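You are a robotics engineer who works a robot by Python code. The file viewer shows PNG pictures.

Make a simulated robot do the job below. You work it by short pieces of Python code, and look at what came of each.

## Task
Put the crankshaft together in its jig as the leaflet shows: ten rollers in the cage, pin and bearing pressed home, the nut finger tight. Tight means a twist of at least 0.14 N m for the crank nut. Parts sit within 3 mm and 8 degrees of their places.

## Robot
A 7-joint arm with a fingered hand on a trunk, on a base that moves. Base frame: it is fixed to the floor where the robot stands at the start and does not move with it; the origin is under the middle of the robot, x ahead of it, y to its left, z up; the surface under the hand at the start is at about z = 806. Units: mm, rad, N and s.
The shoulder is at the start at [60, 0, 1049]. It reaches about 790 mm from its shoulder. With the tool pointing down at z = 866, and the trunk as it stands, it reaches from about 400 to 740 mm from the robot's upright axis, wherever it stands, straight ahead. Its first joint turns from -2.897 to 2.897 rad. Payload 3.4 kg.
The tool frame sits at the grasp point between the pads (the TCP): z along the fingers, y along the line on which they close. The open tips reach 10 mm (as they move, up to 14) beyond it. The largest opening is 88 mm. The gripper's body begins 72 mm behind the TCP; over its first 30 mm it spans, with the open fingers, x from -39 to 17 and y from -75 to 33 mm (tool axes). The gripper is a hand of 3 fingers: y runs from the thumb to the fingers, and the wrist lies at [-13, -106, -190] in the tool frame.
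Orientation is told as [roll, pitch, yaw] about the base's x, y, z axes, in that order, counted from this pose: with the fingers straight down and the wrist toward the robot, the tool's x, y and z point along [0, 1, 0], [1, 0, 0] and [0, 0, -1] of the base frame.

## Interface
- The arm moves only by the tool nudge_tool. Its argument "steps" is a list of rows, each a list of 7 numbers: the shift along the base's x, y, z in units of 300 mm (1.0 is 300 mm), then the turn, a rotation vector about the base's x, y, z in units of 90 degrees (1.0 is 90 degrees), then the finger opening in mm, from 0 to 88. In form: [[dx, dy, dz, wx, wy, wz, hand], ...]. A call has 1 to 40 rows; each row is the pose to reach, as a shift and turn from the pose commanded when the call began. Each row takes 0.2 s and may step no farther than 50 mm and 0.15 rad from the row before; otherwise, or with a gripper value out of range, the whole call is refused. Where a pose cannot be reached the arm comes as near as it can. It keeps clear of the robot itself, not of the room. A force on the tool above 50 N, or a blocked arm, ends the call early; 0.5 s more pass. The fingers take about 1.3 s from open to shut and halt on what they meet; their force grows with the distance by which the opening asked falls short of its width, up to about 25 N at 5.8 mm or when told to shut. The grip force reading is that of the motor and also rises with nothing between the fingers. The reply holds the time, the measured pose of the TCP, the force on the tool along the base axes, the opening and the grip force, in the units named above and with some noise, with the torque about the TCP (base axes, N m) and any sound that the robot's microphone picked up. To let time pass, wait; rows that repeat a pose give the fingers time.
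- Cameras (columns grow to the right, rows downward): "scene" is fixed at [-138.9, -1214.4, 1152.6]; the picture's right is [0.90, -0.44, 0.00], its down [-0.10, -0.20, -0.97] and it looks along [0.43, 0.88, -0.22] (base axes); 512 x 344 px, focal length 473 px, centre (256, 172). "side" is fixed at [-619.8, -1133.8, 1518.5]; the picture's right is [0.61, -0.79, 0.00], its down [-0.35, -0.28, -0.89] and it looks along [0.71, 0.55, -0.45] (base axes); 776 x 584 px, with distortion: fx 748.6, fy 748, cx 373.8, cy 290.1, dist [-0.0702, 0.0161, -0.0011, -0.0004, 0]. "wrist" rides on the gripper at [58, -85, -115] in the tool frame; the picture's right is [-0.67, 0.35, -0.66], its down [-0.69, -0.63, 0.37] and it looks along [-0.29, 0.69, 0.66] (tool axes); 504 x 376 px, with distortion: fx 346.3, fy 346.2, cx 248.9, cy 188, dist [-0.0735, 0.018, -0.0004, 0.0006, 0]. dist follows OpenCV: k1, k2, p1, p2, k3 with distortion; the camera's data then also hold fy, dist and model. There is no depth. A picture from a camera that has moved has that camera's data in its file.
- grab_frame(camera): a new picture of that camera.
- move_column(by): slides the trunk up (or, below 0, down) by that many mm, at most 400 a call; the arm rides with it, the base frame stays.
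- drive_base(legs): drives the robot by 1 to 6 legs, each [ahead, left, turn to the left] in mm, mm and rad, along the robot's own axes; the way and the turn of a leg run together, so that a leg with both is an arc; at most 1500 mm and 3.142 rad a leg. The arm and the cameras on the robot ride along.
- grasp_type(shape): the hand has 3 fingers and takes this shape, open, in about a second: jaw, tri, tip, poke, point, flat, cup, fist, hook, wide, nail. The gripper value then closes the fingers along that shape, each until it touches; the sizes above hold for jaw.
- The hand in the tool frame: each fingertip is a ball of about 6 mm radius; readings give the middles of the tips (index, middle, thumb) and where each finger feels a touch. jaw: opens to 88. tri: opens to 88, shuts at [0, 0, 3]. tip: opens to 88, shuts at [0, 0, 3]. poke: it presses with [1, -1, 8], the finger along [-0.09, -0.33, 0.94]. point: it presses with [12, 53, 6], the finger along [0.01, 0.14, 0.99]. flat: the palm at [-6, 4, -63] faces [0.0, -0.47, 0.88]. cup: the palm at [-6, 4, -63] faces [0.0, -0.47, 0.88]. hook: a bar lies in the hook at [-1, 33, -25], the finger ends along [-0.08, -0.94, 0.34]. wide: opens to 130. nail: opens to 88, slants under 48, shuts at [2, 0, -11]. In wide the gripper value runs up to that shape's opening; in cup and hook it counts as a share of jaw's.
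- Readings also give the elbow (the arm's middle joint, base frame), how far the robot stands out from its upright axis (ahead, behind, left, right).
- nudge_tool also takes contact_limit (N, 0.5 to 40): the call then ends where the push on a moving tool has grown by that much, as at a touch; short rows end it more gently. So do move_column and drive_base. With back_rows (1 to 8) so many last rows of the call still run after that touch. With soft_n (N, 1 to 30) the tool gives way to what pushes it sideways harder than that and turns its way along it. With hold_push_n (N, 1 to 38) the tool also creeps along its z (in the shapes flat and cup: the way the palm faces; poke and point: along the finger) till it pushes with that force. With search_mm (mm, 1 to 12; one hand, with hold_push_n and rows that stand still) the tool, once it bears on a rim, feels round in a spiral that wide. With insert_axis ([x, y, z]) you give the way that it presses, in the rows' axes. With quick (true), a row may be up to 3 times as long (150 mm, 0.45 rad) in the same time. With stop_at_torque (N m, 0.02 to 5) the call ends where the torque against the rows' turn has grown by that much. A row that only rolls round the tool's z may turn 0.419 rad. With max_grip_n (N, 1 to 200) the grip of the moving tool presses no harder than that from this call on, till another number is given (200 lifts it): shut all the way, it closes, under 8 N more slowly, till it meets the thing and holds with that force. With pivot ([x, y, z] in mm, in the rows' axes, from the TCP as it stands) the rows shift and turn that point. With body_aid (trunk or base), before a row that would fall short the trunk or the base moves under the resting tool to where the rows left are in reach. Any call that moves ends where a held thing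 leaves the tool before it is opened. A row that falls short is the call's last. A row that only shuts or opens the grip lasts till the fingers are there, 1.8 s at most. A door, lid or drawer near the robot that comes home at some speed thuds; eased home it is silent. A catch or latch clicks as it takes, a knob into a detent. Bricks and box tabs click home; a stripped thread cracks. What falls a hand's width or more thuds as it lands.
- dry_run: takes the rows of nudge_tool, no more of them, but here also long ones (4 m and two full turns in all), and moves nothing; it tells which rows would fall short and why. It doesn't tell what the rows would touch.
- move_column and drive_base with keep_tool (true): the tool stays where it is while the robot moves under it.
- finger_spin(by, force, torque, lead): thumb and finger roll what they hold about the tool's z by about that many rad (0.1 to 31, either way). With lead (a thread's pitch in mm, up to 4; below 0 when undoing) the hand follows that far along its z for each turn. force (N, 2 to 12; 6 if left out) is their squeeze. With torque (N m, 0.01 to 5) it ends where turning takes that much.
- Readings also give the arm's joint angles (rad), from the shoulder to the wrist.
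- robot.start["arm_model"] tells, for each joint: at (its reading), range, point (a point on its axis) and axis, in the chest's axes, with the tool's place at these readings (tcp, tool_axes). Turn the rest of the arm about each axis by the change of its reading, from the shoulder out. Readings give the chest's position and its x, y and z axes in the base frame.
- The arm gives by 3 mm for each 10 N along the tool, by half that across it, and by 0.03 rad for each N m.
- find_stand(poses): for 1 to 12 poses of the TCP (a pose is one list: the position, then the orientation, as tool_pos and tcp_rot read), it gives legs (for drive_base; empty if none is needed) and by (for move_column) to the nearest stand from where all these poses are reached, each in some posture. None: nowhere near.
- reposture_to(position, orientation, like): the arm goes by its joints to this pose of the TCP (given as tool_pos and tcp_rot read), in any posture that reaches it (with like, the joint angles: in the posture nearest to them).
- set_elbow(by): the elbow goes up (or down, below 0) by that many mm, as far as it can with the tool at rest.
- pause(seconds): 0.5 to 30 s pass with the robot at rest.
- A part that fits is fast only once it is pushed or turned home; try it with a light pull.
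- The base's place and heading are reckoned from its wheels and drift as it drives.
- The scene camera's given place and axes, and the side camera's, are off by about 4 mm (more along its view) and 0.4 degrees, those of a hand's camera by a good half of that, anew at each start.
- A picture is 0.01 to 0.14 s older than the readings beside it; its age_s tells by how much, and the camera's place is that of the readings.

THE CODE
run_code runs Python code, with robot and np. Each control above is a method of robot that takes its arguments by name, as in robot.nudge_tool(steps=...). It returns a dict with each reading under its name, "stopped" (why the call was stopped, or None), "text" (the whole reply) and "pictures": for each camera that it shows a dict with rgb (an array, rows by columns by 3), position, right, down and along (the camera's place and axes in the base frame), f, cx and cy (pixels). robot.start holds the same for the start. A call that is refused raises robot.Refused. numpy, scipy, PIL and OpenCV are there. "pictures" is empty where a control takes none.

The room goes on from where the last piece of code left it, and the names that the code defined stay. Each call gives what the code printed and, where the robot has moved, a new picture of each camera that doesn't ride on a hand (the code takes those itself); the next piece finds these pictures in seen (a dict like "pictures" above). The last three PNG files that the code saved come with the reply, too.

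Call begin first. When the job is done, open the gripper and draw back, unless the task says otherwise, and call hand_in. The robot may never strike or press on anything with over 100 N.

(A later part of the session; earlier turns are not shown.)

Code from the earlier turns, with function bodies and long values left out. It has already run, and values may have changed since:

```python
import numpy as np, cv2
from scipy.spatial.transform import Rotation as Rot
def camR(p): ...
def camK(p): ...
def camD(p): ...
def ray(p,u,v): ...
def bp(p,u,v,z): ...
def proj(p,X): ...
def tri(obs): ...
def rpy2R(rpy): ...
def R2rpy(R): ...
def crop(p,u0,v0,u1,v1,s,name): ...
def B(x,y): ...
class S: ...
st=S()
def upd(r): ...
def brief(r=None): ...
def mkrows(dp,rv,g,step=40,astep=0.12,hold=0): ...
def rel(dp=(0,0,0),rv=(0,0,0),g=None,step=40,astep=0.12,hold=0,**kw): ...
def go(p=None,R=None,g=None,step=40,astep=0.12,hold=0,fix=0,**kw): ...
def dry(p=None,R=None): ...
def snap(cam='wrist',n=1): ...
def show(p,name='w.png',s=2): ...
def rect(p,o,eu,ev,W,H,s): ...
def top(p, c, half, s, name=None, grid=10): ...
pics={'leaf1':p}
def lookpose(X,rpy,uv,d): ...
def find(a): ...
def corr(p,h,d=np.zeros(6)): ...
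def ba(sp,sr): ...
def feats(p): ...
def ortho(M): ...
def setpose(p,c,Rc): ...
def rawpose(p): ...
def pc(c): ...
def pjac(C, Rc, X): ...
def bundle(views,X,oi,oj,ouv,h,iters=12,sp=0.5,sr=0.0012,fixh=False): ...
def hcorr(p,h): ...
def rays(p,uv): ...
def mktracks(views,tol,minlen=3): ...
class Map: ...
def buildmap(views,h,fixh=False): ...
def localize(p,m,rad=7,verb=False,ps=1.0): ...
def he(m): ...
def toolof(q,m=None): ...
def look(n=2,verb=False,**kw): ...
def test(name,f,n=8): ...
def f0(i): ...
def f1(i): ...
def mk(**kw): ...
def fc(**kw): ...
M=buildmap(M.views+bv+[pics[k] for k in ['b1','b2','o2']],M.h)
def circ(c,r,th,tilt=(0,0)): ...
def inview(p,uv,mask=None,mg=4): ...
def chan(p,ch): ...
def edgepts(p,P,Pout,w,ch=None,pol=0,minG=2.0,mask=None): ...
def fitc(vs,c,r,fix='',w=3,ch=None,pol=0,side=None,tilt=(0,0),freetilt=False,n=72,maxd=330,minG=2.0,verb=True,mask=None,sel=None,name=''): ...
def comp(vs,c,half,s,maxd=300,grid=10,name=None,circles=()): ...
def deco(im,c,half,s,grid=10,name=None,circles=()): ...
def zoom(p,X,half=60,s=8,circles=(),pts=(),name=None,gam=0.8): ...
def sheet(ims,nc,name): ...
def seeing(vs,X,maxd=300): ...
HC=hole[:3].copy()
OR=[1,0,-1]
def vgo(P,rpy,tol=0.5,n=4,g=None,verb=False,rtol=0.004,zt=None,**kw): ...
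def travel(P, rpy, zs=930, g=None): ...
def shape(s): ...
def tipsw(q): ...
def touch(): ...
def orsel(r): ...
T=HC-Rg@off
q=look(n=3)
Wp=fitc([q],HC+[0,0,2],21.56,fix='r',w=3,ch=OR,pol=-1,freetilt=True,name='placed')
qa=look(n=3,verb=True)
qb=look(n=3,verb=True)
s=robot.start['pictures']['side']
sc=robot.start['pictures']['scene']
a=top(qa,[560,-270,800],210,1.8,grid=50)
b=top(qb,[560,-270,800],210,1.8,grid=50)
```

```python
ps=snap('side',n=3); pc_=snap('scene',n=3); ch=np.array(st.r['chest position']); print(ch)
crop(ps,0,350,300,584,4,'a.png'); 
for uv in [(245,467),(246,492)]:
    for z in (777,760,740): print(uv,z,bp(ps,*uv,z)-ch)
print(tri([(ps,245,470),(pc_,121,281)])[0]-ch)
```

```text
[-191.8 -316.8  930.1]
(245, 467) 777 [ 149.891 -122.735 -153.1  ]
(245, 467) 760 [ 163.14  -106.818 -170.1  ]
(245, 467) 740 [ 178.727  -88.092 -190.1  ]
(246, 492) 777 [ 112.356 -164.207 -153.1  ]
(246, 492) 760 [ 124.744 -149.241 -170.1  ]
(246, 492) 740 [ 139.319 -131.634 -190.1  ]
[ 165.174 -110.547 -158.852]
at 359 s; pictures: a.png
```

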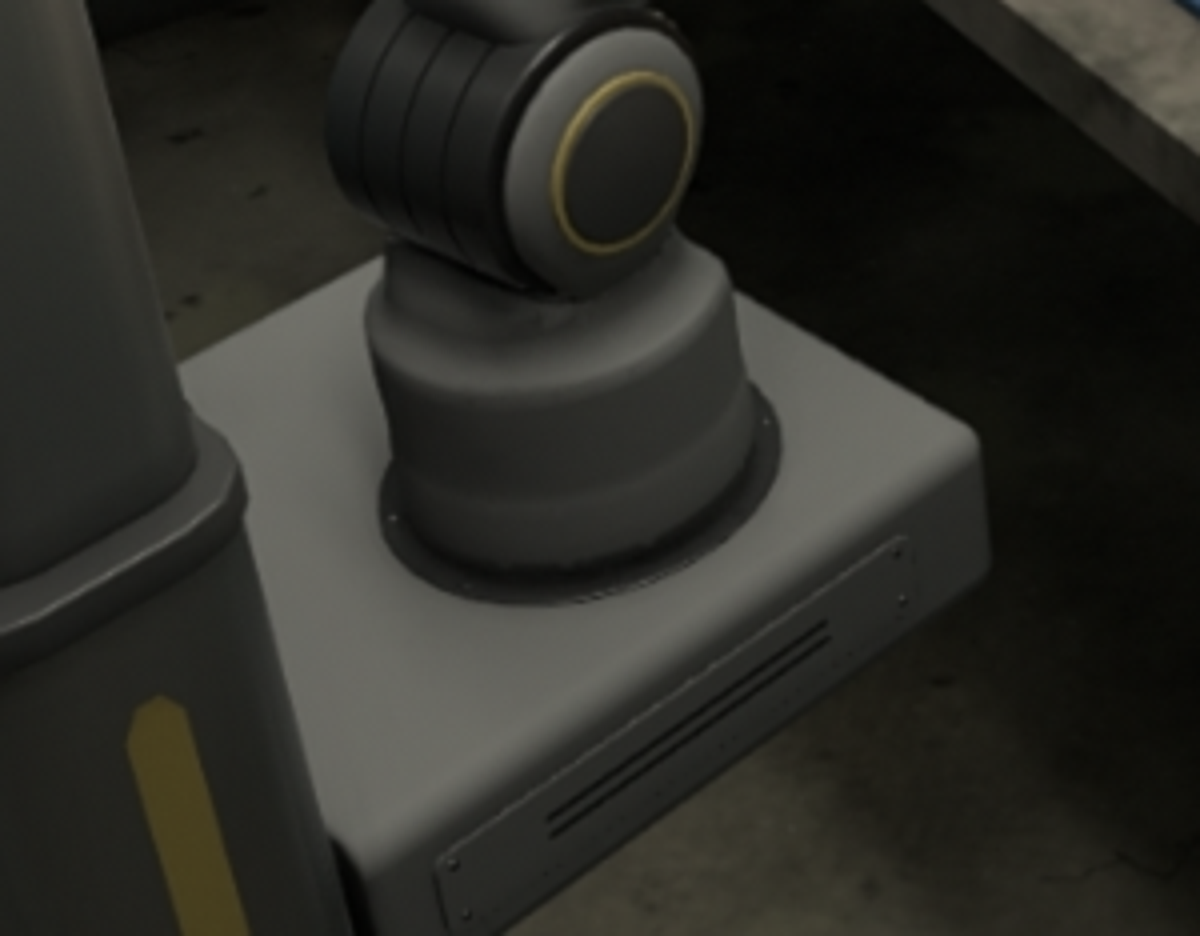

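```python
go([300,-380,980],[0,0,-0.2])
upd(robot.drive_base(legs=[[97,97,0]])); brief(); print(st.r['robot x, y, heading'])
src7=r'''
def register(poses):
    D=[];A=[];Ps=[]
    for t,r_ in poses:
        tx=dry(t,r_)
        if not tx.startswith('every'): print('skip',tx[:120]); continue
        go(t,r_,hold=1); p=snap(n=2); q=localize(p,M,rad=20,ps=8,verb=True); r0=hcorr(p,M.h)
        if q['n']>40: D.append((np.array(q['position']),np.array(r0['position']))); A.append(Rot.from_matrix(camR(q).T@camR(r0)).as_rotvec())
    a=np.mean(A,0); print('turn',np.array(A)*1000); a[:2]=0; Ro=Rot.from_rotvec(a).as_matrix(); d=np.array([x-Ro@y for x,y in D]); print('shift',d)
    M.off=np.r_[d.mean(0),a]
def m2b(P):
    return Rot.from_rotvec(M.off[3:]).as_matrix().T@(np.array(P,float)-M.off[:3])
'''
open('h7.py','w').write(src7); exec(src7)
register([([330,-330,950],[0,0,-0.3]),([300,-340,930],[0,0,-0.7]),([320,-330,930],[0,0,0.1]),([310,-300,930],[0,0,-0.3])]); print(M.off, m2b(HC)-HC)
```

```text
t 364.2 pos [394.6, -283.3, 978.9] rot [0.001, 0.0, -0.198] F [-0.7, 0.4, -0.1] T [-0.01, 0.03, -0.02] gap 79.6 gf 0.1 stop: None
[-91.8, -222.2, 0.006]
loc n 204 / 238 med 0.23 d [ 0.985 -0.803 -0.522] [-0.614 -1.295  0.097] sd tcp [0.042 0.051 0.196]
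loc n 296 / 341 med 0.24 d [-0.237  0.852 -1.557] [-0.339 -2.007 -2.018] sd tcp [0.055 0.06  0.188]
loc n 121 / 140 med 0.23 d [ 0.245  0.592 -0.417] [-1.904  0.263 -0.77 ] sd tcp [0.037 0.045 0.117]
loc n 241 / 279 med 0.23 d [0.595 0.849 0.647] [-1.868 -1.108  0.32 ] sd tcp [0.027 0.037 0.138]
turn [[-0.614 -1.295  0.097]
 [-0.339 -2.007 -2.018]
 [-1.904  0.263 -0.77 ]
 [-1.868 -1.108  0.32 ]]
shift [[ 1.131 -0.644 -0.522]
 [-0.093  1.014 -1.557]
 [ 0.411  0.729 -0.417]
 [ 0.727  0.997  0.647]]
[ 0.544  0.524 -0.462  0.     0.    -0.001] [-0.372 -0.353  0.462]
at 373 s; pictures: scene, side
```

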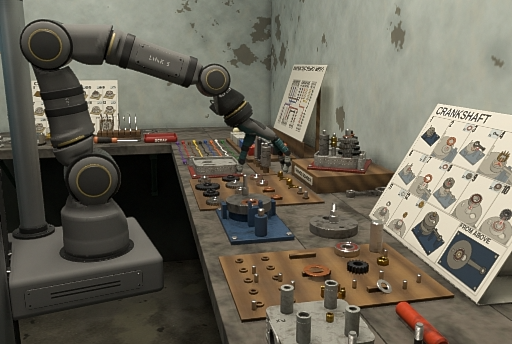

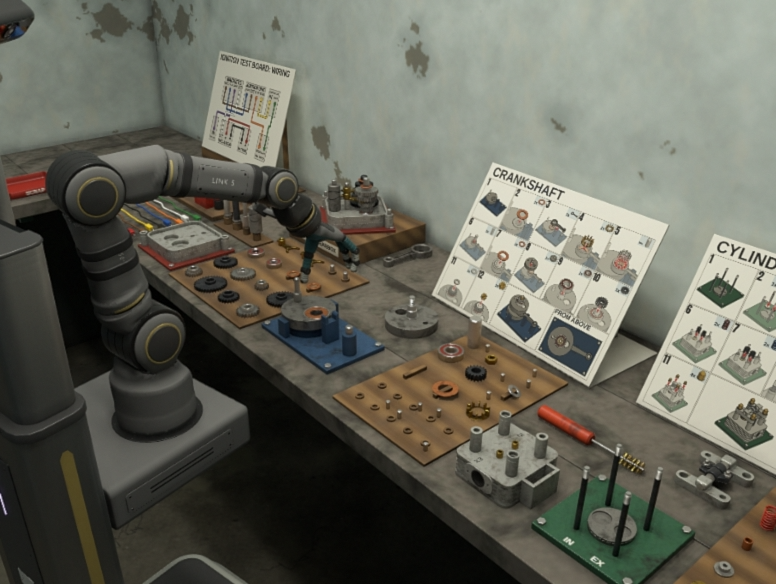

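```python
go([400,-280,960],[0,0,-0.2]); shape('poke'); rel(g=0,hold=2)
rv=[]
for t,r_ in [([480,-270,900],[0,0,-0.2]),([560,-250,890],[0,-0.1,-0.3]),([590,-270,880],[0,-0.1,0.1]),([600,-250,870],[0,-0.15,0.35]),([600,-240,870],[0,-0.15,-0.2]),([540,-280,870],[0,0,0.3]),([470,-290,880],[0,0,0.2]),([450,-290,890],[0,0,-0.6])]:
    tx=dry(t,r_)
    if not tx.startswith('every'): print('skip',t,tx[:150]); continue
    r=go(t,r_,step=25,hold=2); rv.append(snap(n=3))
    if r['stopped']: brief(); break
sheet([p['rgb'] for p in rv],3,'a.png')
```

```text
at 391 s; pictures: scene, side, a.png
```

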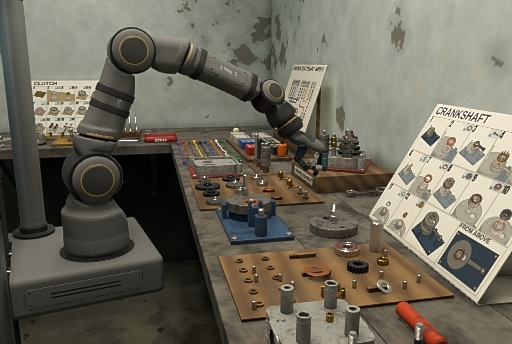

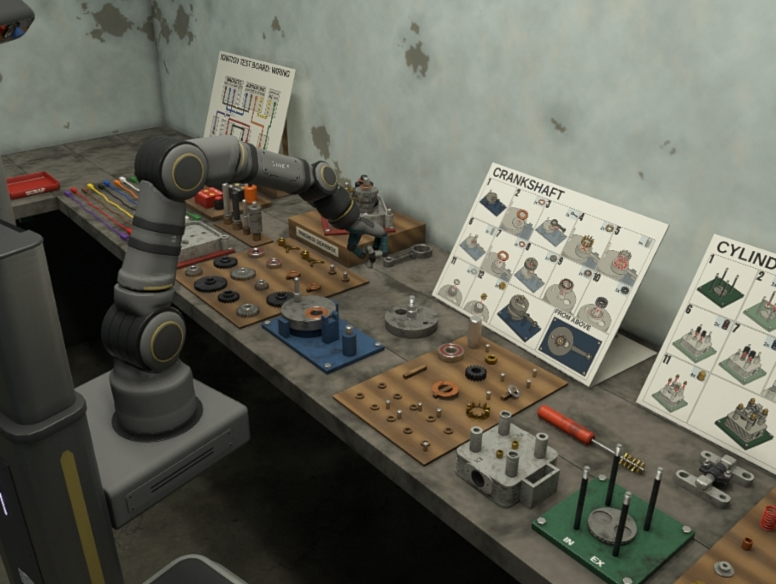

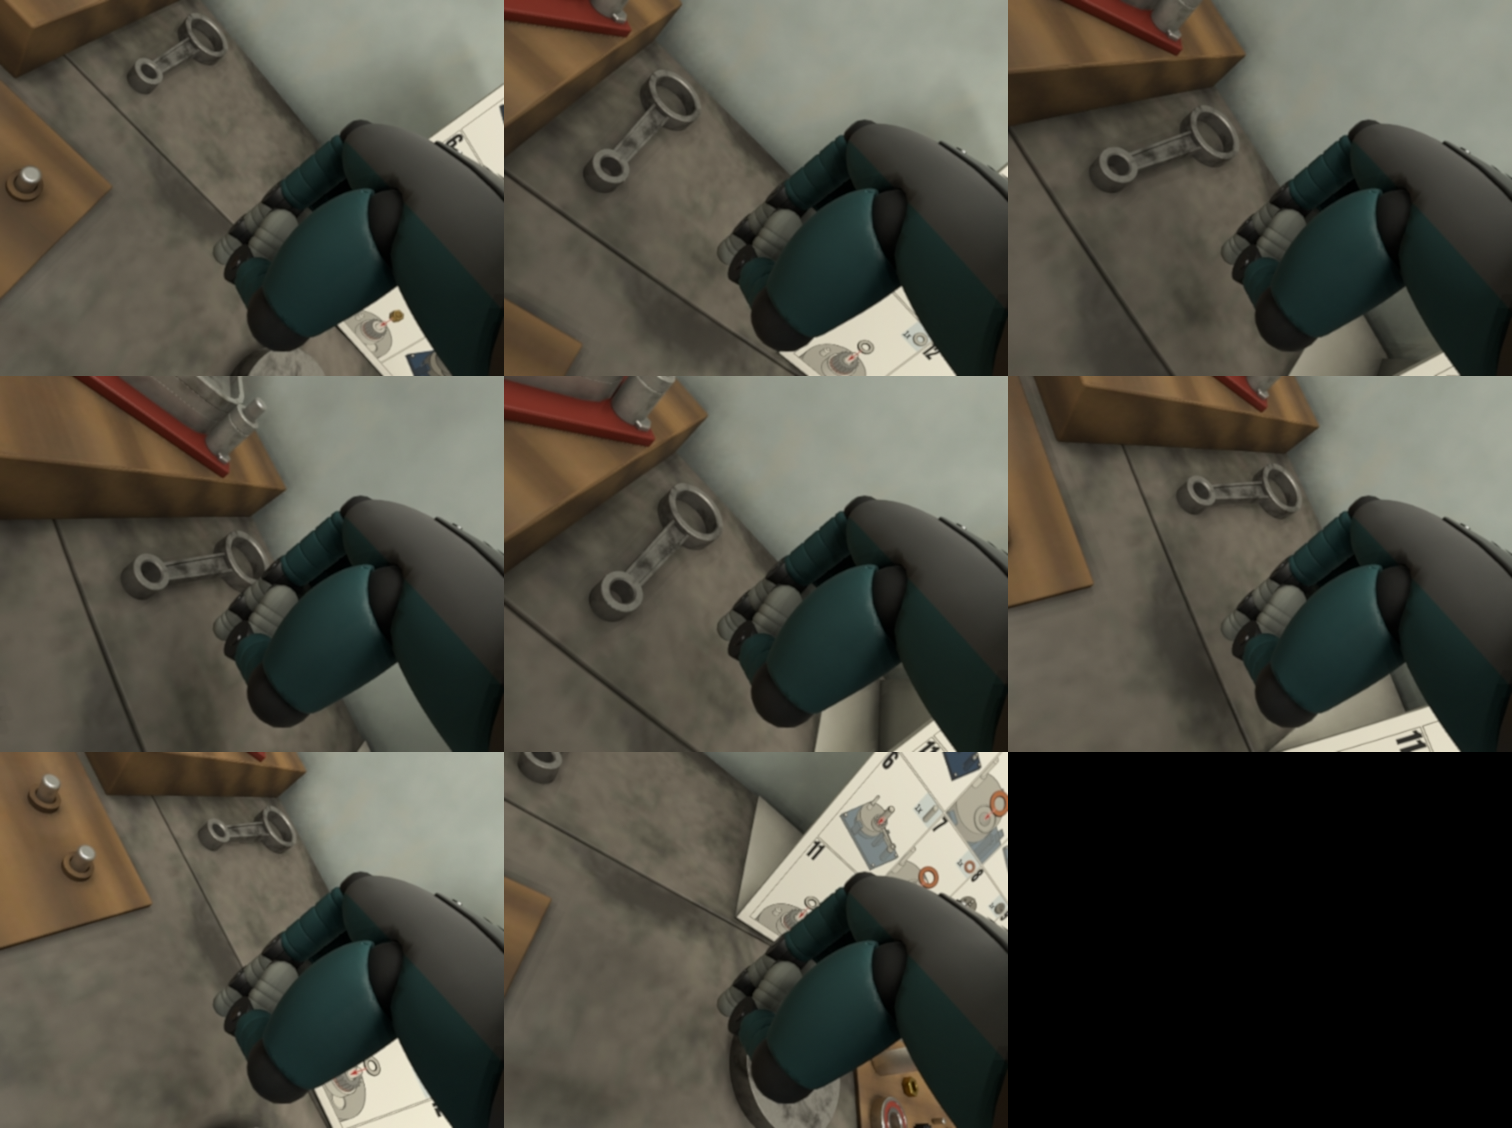

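```python
M1=M
M2=buildmap(rv+[qa,qb],M1.h,fixh=True); V2=M2.views
so=fitc(V2,[628,-201,816],12,w=6,side='far',pol=-1,name='small out'); si=fitc(V2,so[:3],7,w=3,pol=1,name='small in')
bi=fitc(V2,[724,-225,si[2]],19.5,w=5,pol=1,name='big in'); bo=fitc(V2,bi[:3],25,w=3,pol=-1,name='big out')
print(np.linalg.norm((bi-si)[:2]))
c=(bi[:3]+si[:3])/2
comp(V2,np.array([c[0],c[1],si[2]]),85,6,name='a.png',circles=[(si,si[3]),(si,so[3]),(bi,bi[3]),(bi,bo[3])])
sheet([zoom(V2[k],c,90,4,circles=[(si[:3],si[3]),(si[:3]-[0,0,16],so[3]),(bi[:3],bi[3]),(bi[:3]-[0,0,16],bo[3])]) for k in (3,4)],2,'b.png')
```

```text
tracks 138 obs 607 med 0.214 h [ 0.095 -0.958  2.165] [-5.565  5.795 -1.449] sd [0. 0. 0.] [0. 0. 0.] view rms [0.587 0.345 0.408 0.589 0.902 1.265]
tracks 119 obs 500 med 0.185 h [ 0.095 -0.958  2.165] [-5.565  5.795 -1.449] sd [0. 0. 0.] [0. 0. 0.] view rms [0.614 0.344 0.439 0.555 0.794 1.183]
per view [54 37 41 31 30 35 34 18 55 27]
small out c [ 627.04 -202.64  816.11] r 11.62  views 8 n 226 med 0.15
small in c [ 626.55 -202.65  815.52] r 6.88  views 8 n 531 med 0.25
big in c [ 722.23 -226.37  816.  ] r 19.16  views 5 n 309 med 0.24
big out c [ 721.79 -226.39  815.45] r 24.06  views 5 n 225 med 0.16
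98.57872761446335
at 391 s; pictures: a.png, b.png
```

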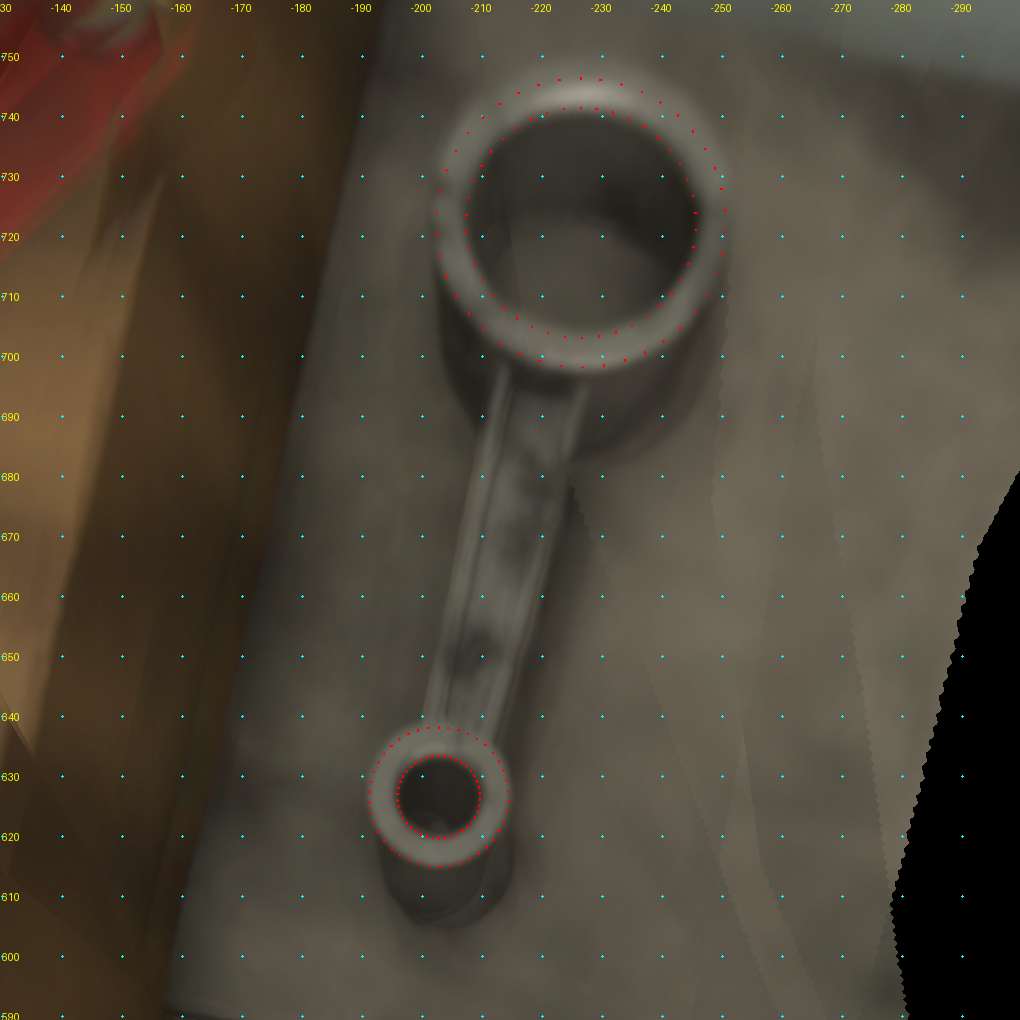

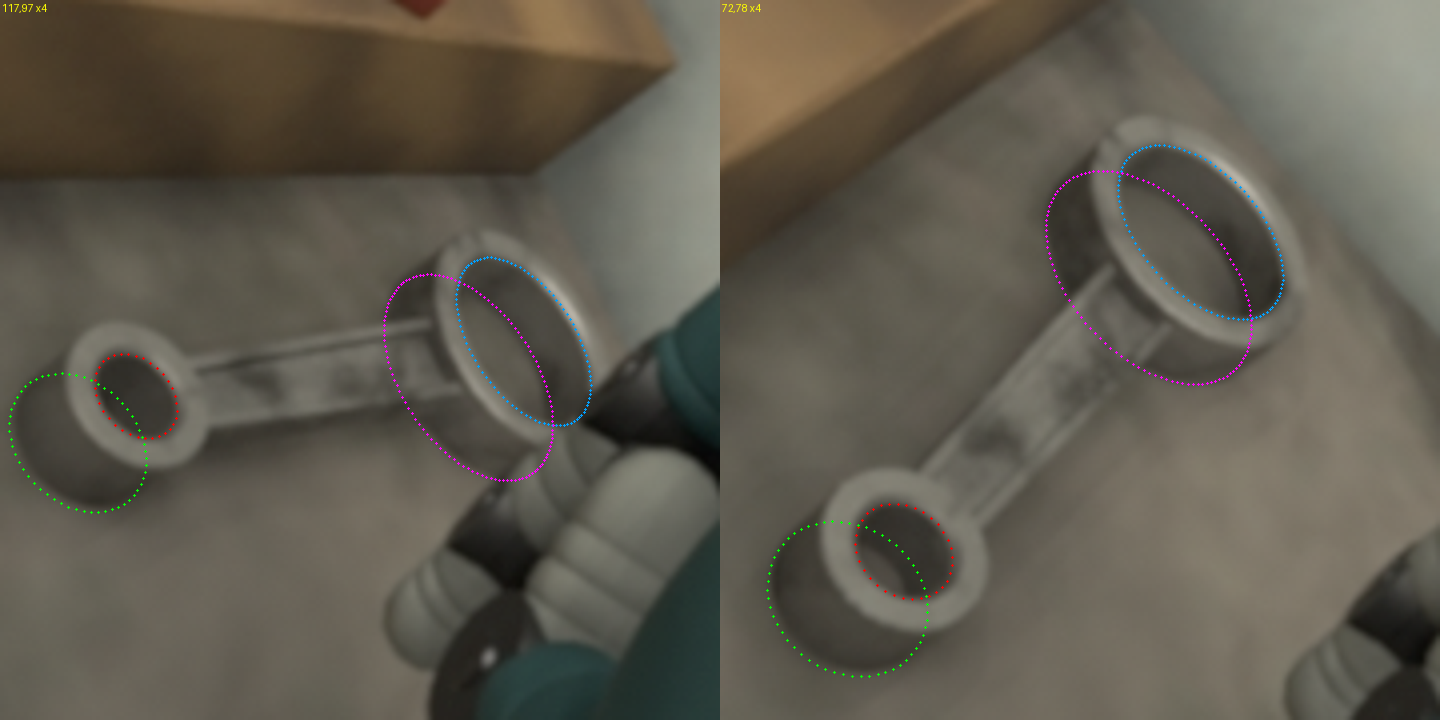

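```python
M=M2
rpy=[0,-0.15,0.0]; Rg=rpy2R(rpy); tp=np.array([1.8,0.3,3.8]); ball=np.array([626.0,-202.65,830])
travel(ball-Rg@tp+[0,0,10],rpy,zs=880)
q=vgo(ball-Rg@tp-[0,0,5],rpy,contact_limit=3); touch()
a=zoom(q,si[:3],60,5,circles=[(si[:3],si[3])],pts=tipsw(q))
q=vgo(ball-Rg@tp-[0,0,10],rpy,contact_limit=1.5,n=2); brief()
if not st.r['stopped']: rel([0,0,-4.5],step=0.6,contact_limit=1.2); brief()
q=look(); print(q['P']+q['R']@tp)
sheet([a,zoom(q,si[:3],60,5,circles=[(si[:3],si[3])],pts=tipsw(q))],2,'a.png')
```

```text
localize: few 5
localize: few 6
localize: few 6
localize: few 6
localize: few 7
at [ 624.24 -202.67  829.25] rpy [ 0.004 -0.149  0.001] err [ 0.9  -1.78 -0.54] n 0 sd [1. 1. 1.]
    [] [[1.9, 0.5, 3.1], [-8.3, -3.1, -38.7], [5.4, -1.9, -34.4]]
localize: few 7
localize: few 6
localize: few 6
at [ 625.59 -204.6   822.49] rpy [ 0.003 -0.15   0.   ] err [-0.46  0.15  1.23] n 0 sd [1. 1. 1.]
t 399.2 pos [625.5, -205.2, 823.2] rot [0.002, -0.147, 0.0] F [0.4, -0.5, 0.7] T [0.0, 0.0, 0.02] gap 0.1 gf 0.0 stop: None
    joints allow a turn about the tool's z of: [0.873, -0.698]
t 401.4 pos [624.4, -204.9, 817.6] rot [0.002, -0.147, 0.0] F [-0.1, 0.1, -0.5] T [-0.02, 0.03, -0.02] gap 0.1 gf 0.0 stop: None
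    joints allow a turn about the tool's z of: [0.873, -0.698]
localize: few 6
[ 626.405 -203.252  813.265]
at 401 s; pictures: scene, side, a.png
```

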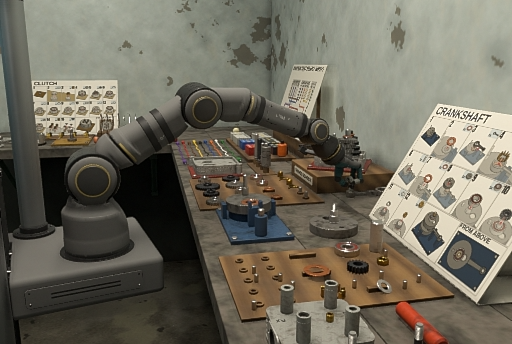

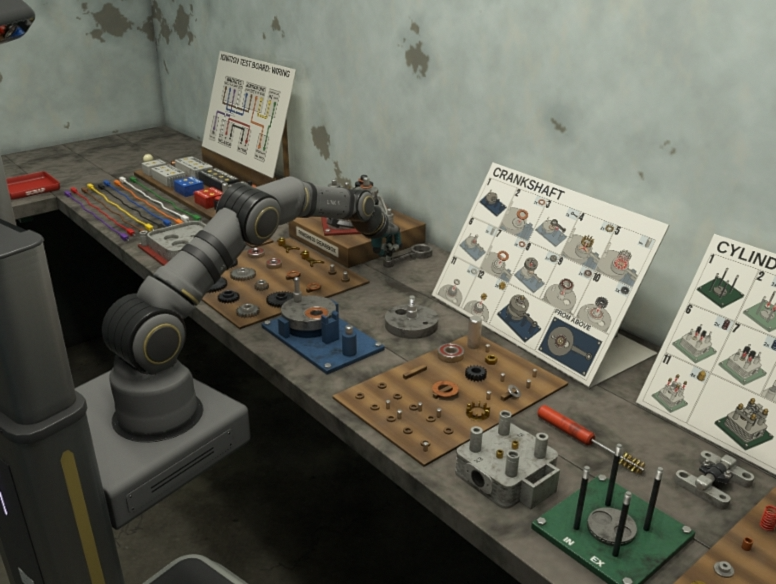

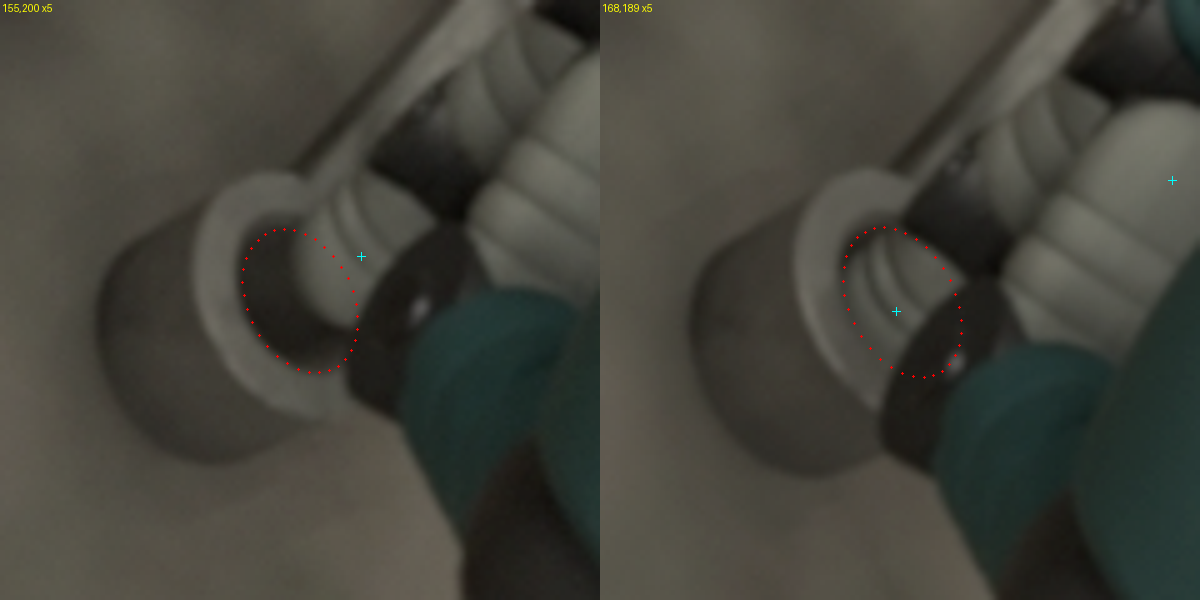

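```python
way=np.array([[624.4,-205],[565,-255],[490,-272],[435,-305]]); seg=np.linalg.norm(np.diff(way,axis=0),axis=1); sc_=np.r_[0,np.cumsum(seg)]
ims=[]
for i,s_ in enumerate(np.linspace(0,sc_[-1],11)[1:]):
    t=[np.interp(s_,sc_,way[:,0]),np.interp(s_,sc_,way[:,1]),817.6]; k=max(0,(i-3)/6)
    r=go(t,[0,-0.15*(1-k),-0.5*k],step=4,contact_limit=5); print(st.p,r['ft_force'],r['stopped'])
    if i%2: ims.append(snap()['rgb'])
    if r['stopped']: break
sheet(ims,3,'a.png')
```

```text
[ 609.4 -218.4  818.4] [0.0, -0.3, 0.2] None
[ 591.  -233.4  817.2] [1.2, -0.9, -0.8] None
[ 574.9 -247.6  816.8] [0.3, 0.3, 0.4] None
[ 554.7 -258.1  818.5] [-0.2, 0.3, -0.4] None
[ 532.7 -261.1  818.9] [1.2, -0.6, -0.6] None
[ 514.3 -266.8  817.3] [0.3, 0.5, 1.1] None
[ 492.3 -271.9  818. ] [1.5, 0.5, -0.1] None
[ 469.2 -281.3  816.4] [0.6, -0.4, 1.2] None
[ 454.7 -294.9  817.5] [0.9, -0.5, 0.2] None
[ 434.4 -306.1  818.4] [1.0, 0.1, 1.0] None
at 420 s; pictures: scene, side, a.png
```

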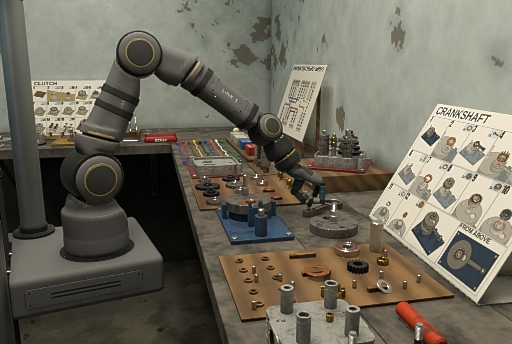

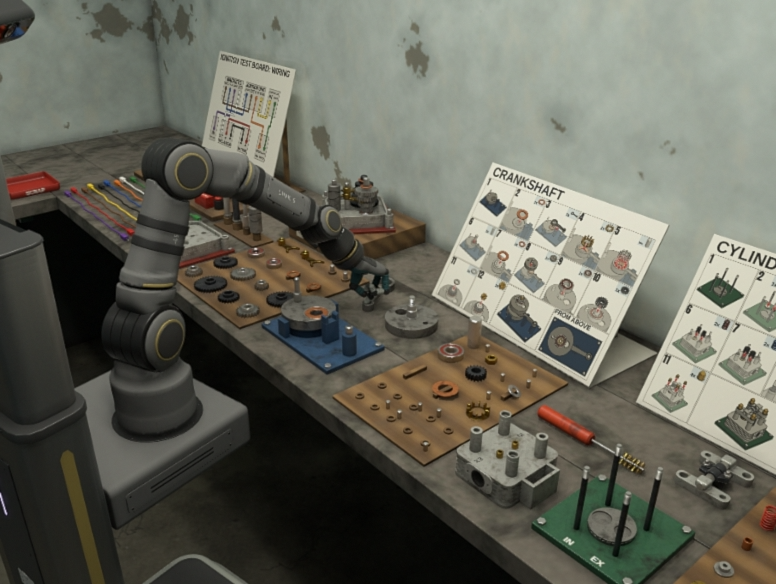

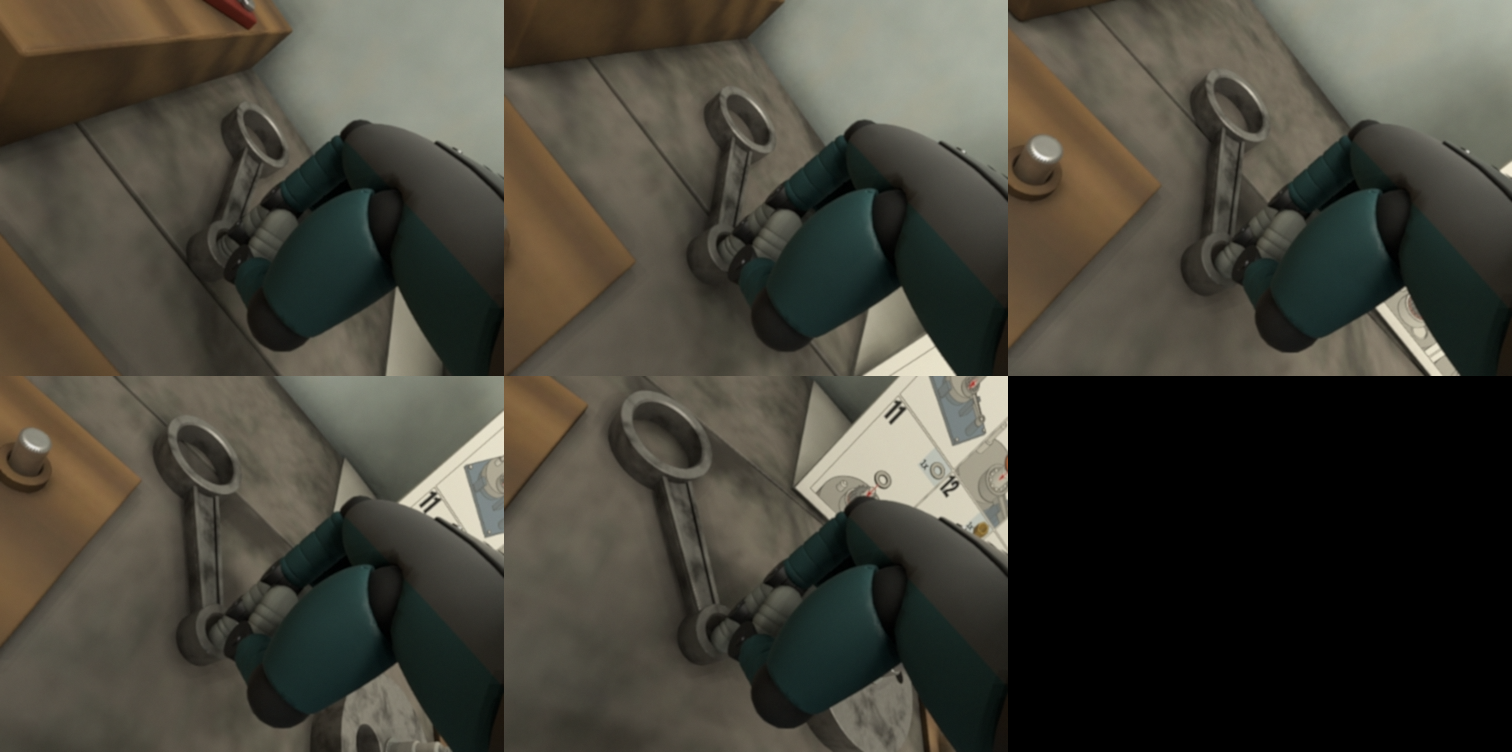

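```python
rel([0.8,0.3,0]); rel([1,0,14],step=2,contact_limit=4); brief(); rel([0,0,50]); shape('jaw'); rel(g=36,hold=1)
M=M1; rv2=[]
for t,r_ in [([450,-310,880],[0,0,-0.4]),([445,-300,885],[0,0,-0.8]),([460,-310,880],[0,0,-1.1]),([440,-330,885],[0,0,0])]:
    tx=dry(t,r_)
    if not tx.startswith('every'): print('skip',t,tx[:150]); continue
    r=go(t,r_,step=25,hold=2); rv2.append(look(n=3,verb=True))
si=fitc(rv2,[436,-304,816],6.9,w=5,pol=1,name='small in'); bi=fitc(rv2,[528,-266,816],19.3,w=8,pol=1,name='big in'); print(np.linalg.norm((bi-si)[:2]))
c=(bi[:3]+si[:3])/2
sheet([zoom(p,c,125,2.8,circles=[(si[:3],si[3]),(bi[:3],bi[3])]) for p in rv2],2,'a.png')
```

```text
t 422.3 pos [437.1, -306.4, 831.5] rot [0.002, 0.001, -0.501] F [-0.6, 0.3, 0.0] T [-0.04, -0.01, 0.04] gap 0.1 gf 0.0 stop: None
    joints allow a turn about the tool's z of: [2.094, -0.175]
loc n 27 / 45 med 0.57 d [-0.432 -0.714 -0.637] [ 0.126  0.239 -1.668] sd tcp [0.136 0.16  0.213]
loc n 80 / 149 med 0.56 d [-0.364 -0.96   0.314] [0.633 0.259 1.847] sd tcp [0.156 0.148 0.222]
loc n 75 / 143 med 0.59 d [-0.172 -1.383 -0.793] [0.023 1.05  2.916] sd tcp [0.12  0.161 0.201]
loc n 10 / 13 med 0.32 d [0.046 0.374 1.204] [ 0.366 -0.768 -0.576] sd tcp [0.277 0.22  0.33 ]
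small in c [ 436.39 -303.39  811.35] r 4.37  views 4 n 137 med 0.74
big in c [ 527.43 -264.    813.91] r 19.79  views 4 n 262 med 0.28
99.19444354074378
at 432 s; pictures: scene, side, a.png
```

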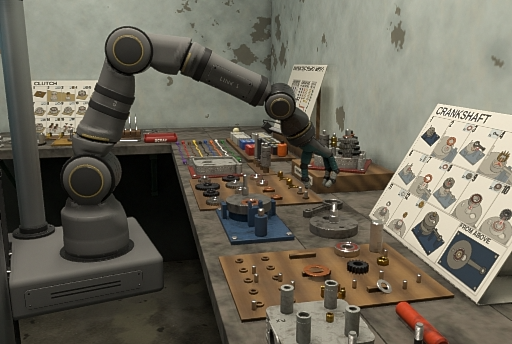

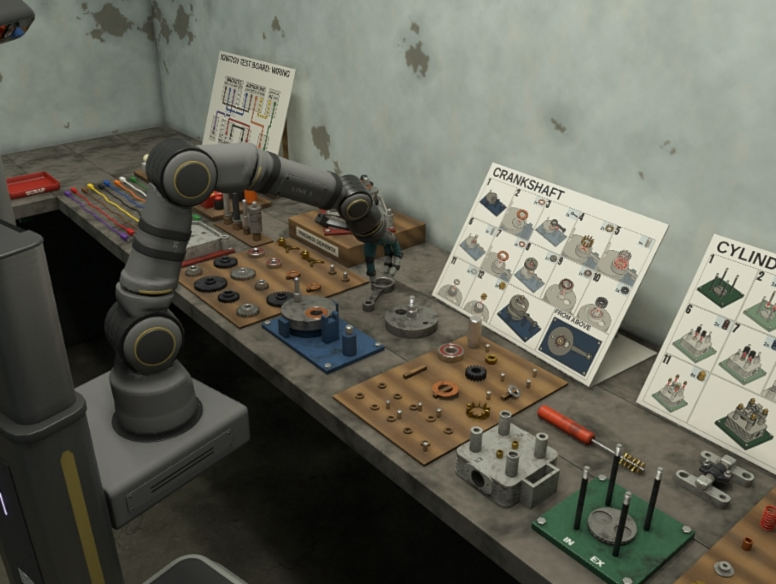

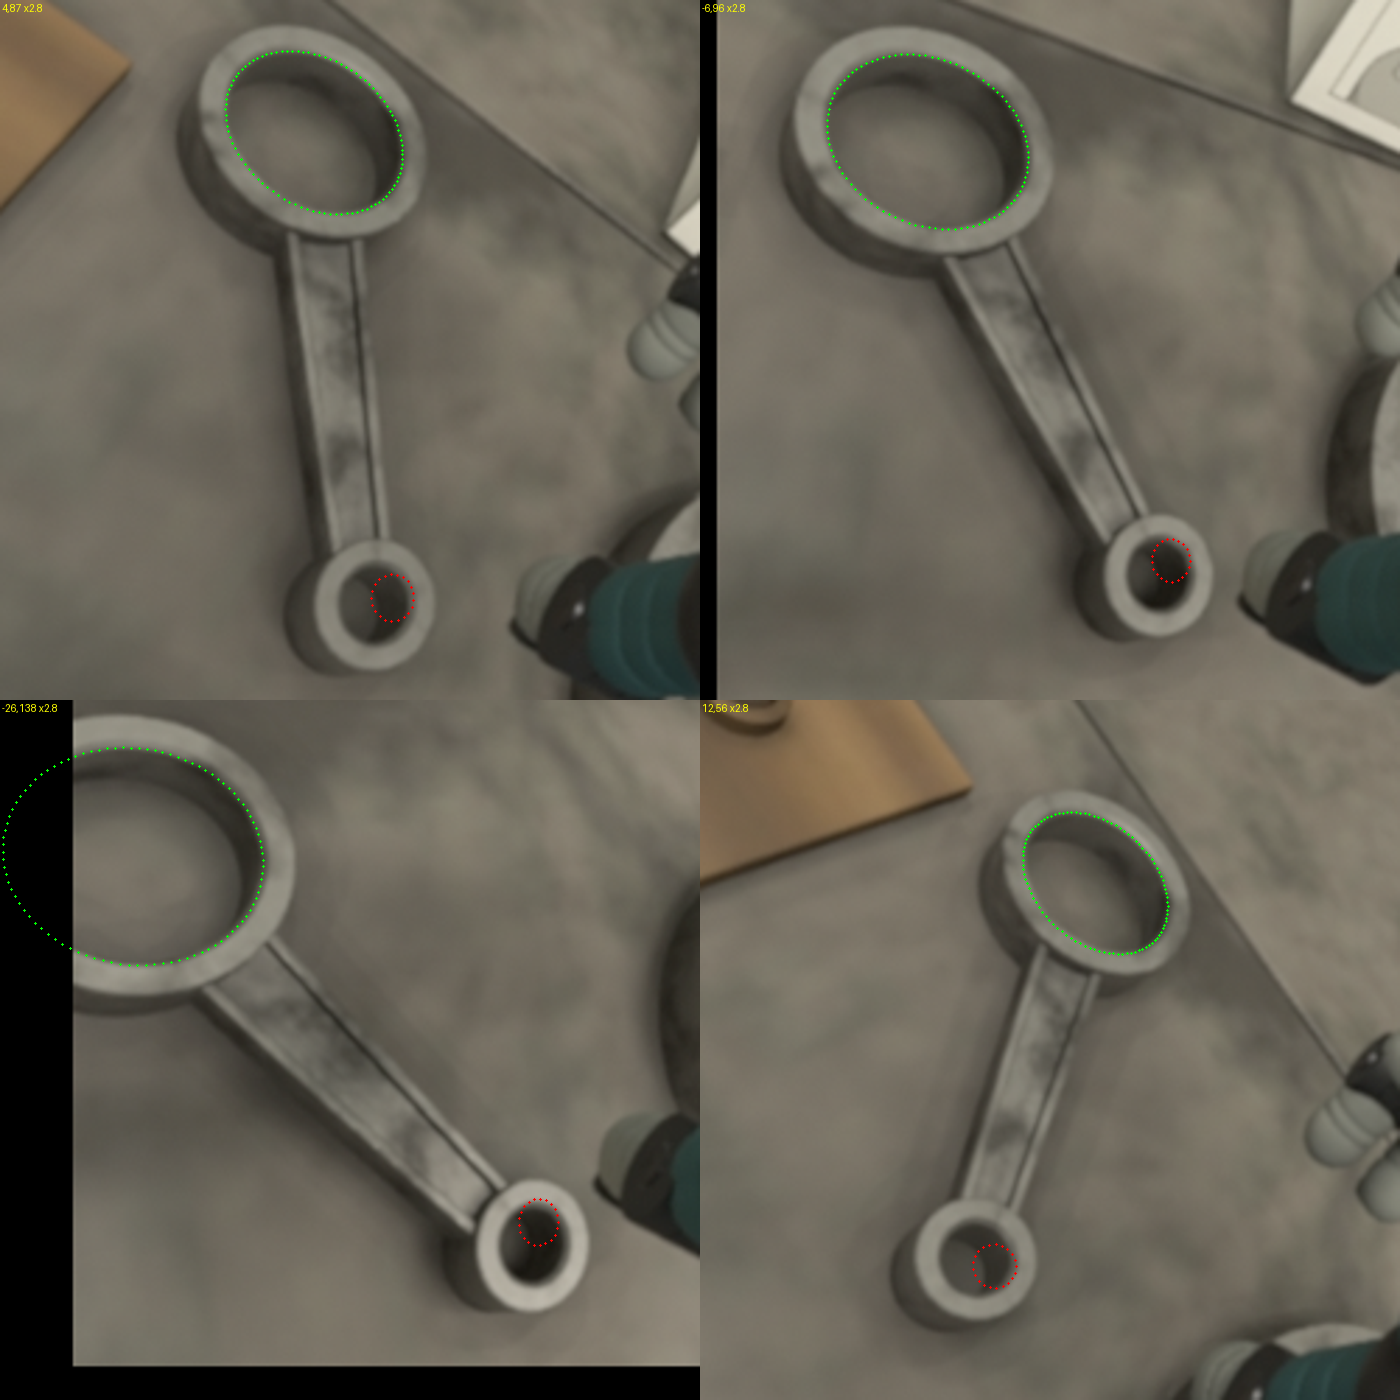

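```python
s0,res=tri([(rv2[0],4+373/2.8-.5,87+604/2.8-.5),(rv2[1],-6+458/2.8-.5,96+574/2.8-.5),(rv2[2],-26+533/2.8-.5,138+545/2.8-.5),(rv2[3],12+274/2.8-.5,56+559/2.8-.5)]); print(s0,res)
si=fitc(rv2,s0,6.9,w=2,pol=1,name='small in'); so=fitc(rv2,si[:3],11.6,w=2,pol=-1,name='small out'); bo=fitc(rv2,bi[:3],24.2,w=2,pol=-1,name='big out')
u=(si-bi)[:3]; u[2]=0; print(np.linalg.norm(u)); u/=np.linalg.norm(u); yawr=np.arctan2(u[1],u[0])+np.pi/2; print(yawr)
G=bi[:3]+68*u
travel([G[0],G[1],835],[0,0,yawr],zs=880)
q=vgo([G[0],G[1],822],[0,0,yawr],contact_limit=3,rtol=0.008); brief()
zoom(q,G,140,3.5,circles=[(si[:3],si[3]),(bi[:3],bi[3])],pts=tipsw(q),name='a.png')
```

```text
[ 434.016 -298.856  813.456] [array([ 0.3, -0. ]), array([0.3, 0.3]), array([-0.5,  0. ]), array([-0. , -0.1])]
small in c [ 434.09 -299.08  814.54] r 7.64  views 4 n 217 med 0.2
small out c [ 434.05 -299.04  814.39] r 11.75  views 4 n 219 med 0.2
big out c [ 528.11 -264.13  814.19] r 25.42  views 4 n 259 med 0.19
99.7167919842364
-1.211345816645614
at [ 462.81 -287.09  822.41] rpy [-0.002 -0.001 -1.208] err [ 0.97 -0.84 -0.41] n 13 sd [0.22 0.44 0.31]
t 439.0 pos [463.8, -286.3, 821.1] rot [0.0, -0.001, -1.21] F [-0.2, 0.7, 0.5] T [0.02, -0.01, 0.01] gap 36.0 gf 0.1 stop: None
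    joints allow a turn about the tool's z of: [1.047, -2.967]
at 439 s; pictures: scene, side, a.png
```

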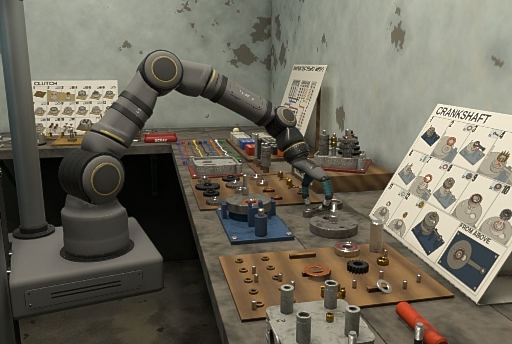

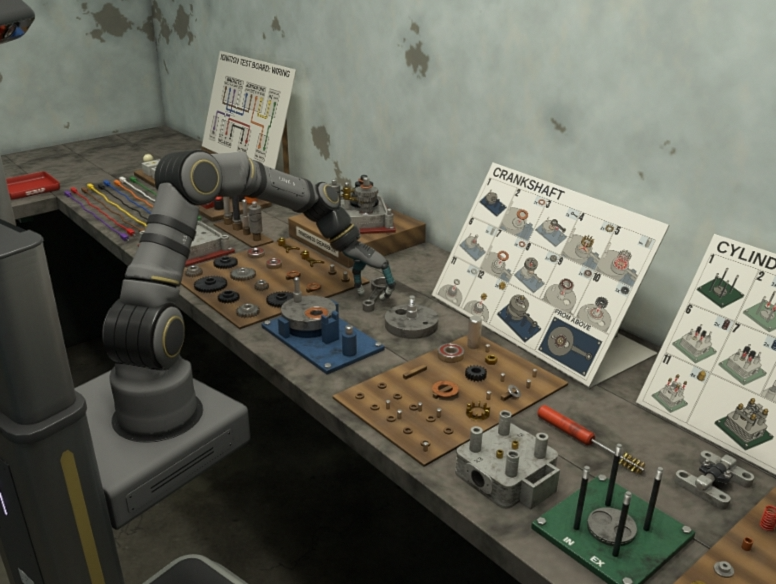

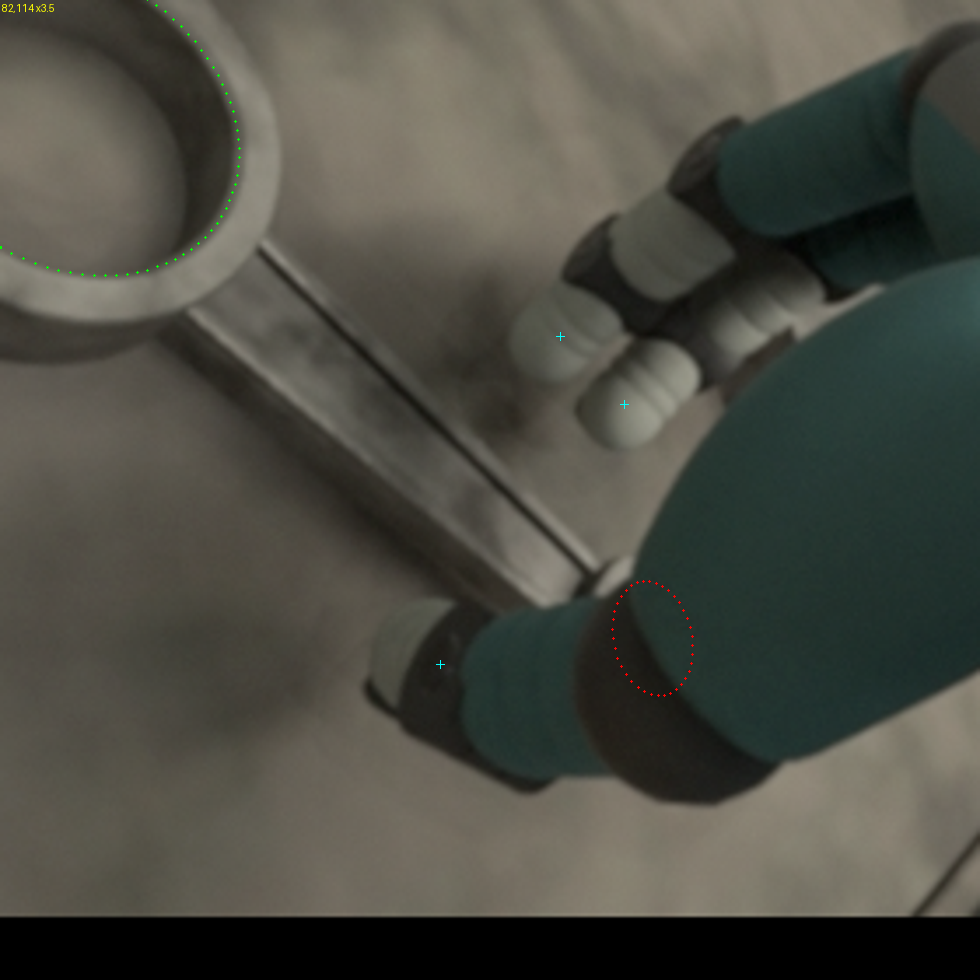

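```python
rel(g=24,hold=1); rel([0.5,-0.5,-14],step=0.8,contact_limit=1.3); brief(); q=look(); print(q['P'])
rel([0,0,0.8]); rel(g=0,hold=3,max_grip_n=18); brief(); touch(); q=look(n=3)
b0=fitc([q],bi[:3],19.8,fix='rz',w=6,pol=1,name='big, gripped'); Bt0=q['R'].T@(b0[:3]-q['P']); print(Bt0)
a=zoom(q,G+[25,10,0],150,2.4,circles=[(b0[:3],19.8)],pts=tipsw(q))
rel([0,0,10],step=3,hold=3); brief(); q=look(n=3); B=q['P']+q['R']@Bt0
b=zoom(q,G+[25,10,10],150,2.4,circles=[(B,19.8)],pts=tipsw(q)); sheet([a,b],2,'a.png')
```

```text
t 444.6 pos [463.1, -286.3, 810.0] rot [0.0, -0.001, -1.21] F [-0.1, -0.2, 1.2] T [-0.02, -0.04, -0.02] gap 25.1 gf 0.1 stop: stopped in row 18: the force on the tool changed by as much as was asked; the commanded pose now lies on the row's line, as far along as the tool got
    touch: [[9.0, 19.6, 10.7], [-6.3, 16.0, 9.9], -] | joints allow a turn about the tool's z of: [1.222, -3.142] | stopped in row 18: the force on the tool changed by as much as was asked; the commanded pose now lies on the row's line, as far along as the tool got
[ 463.515 -287.004  809.801]
t 446.7 pos [463.4, -285.8, 809.9] rot [0.0, -0.001, -1.208] F [0.22, -0.31, 0.96] T [-0.04, 0.01, 0.0] gap 8.0 gf 17.8 stop: None
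    touch: [[4.2, 6.6, 4.0], [-7.7, 5.6, 3.9], [-0.6, -8.0, 2.0]] | joints allow a turn about the tool's z of: [1.222, -3.142]
    ['touch: [[4.2, 6.6, 4.0], [-7.7, 5.6, 3.9], [-0.6, -8.0, 2.0]]'] [[3.5, 8.7, 3.5], [-10.2, 9.8, 2.6], [0.8, -11.0, 1.9]]
big, gripped c [ 527.36 -263.75  813.91] r 19.8  views 1 n 71 med 0.37
[67.772  1.042 -4.303]
t 448.2 pos [464.0, -285.4, 820.3] rot [0.0, -0.001, -1.21] F [0.37, 0.01, -1.61] T [0.01, 0.02, -0.01] gap 7.9 gf 17.9 stop: None
    touch: [[3.4, 6.9, 3.4], [-8.3, 3.8, 2.6], [0.2, -7.3, 2.7]] | joints allow a turn about the tool's z of: [1.047, -2.967]
at 448 s; pictures: scene, side, a.png
```

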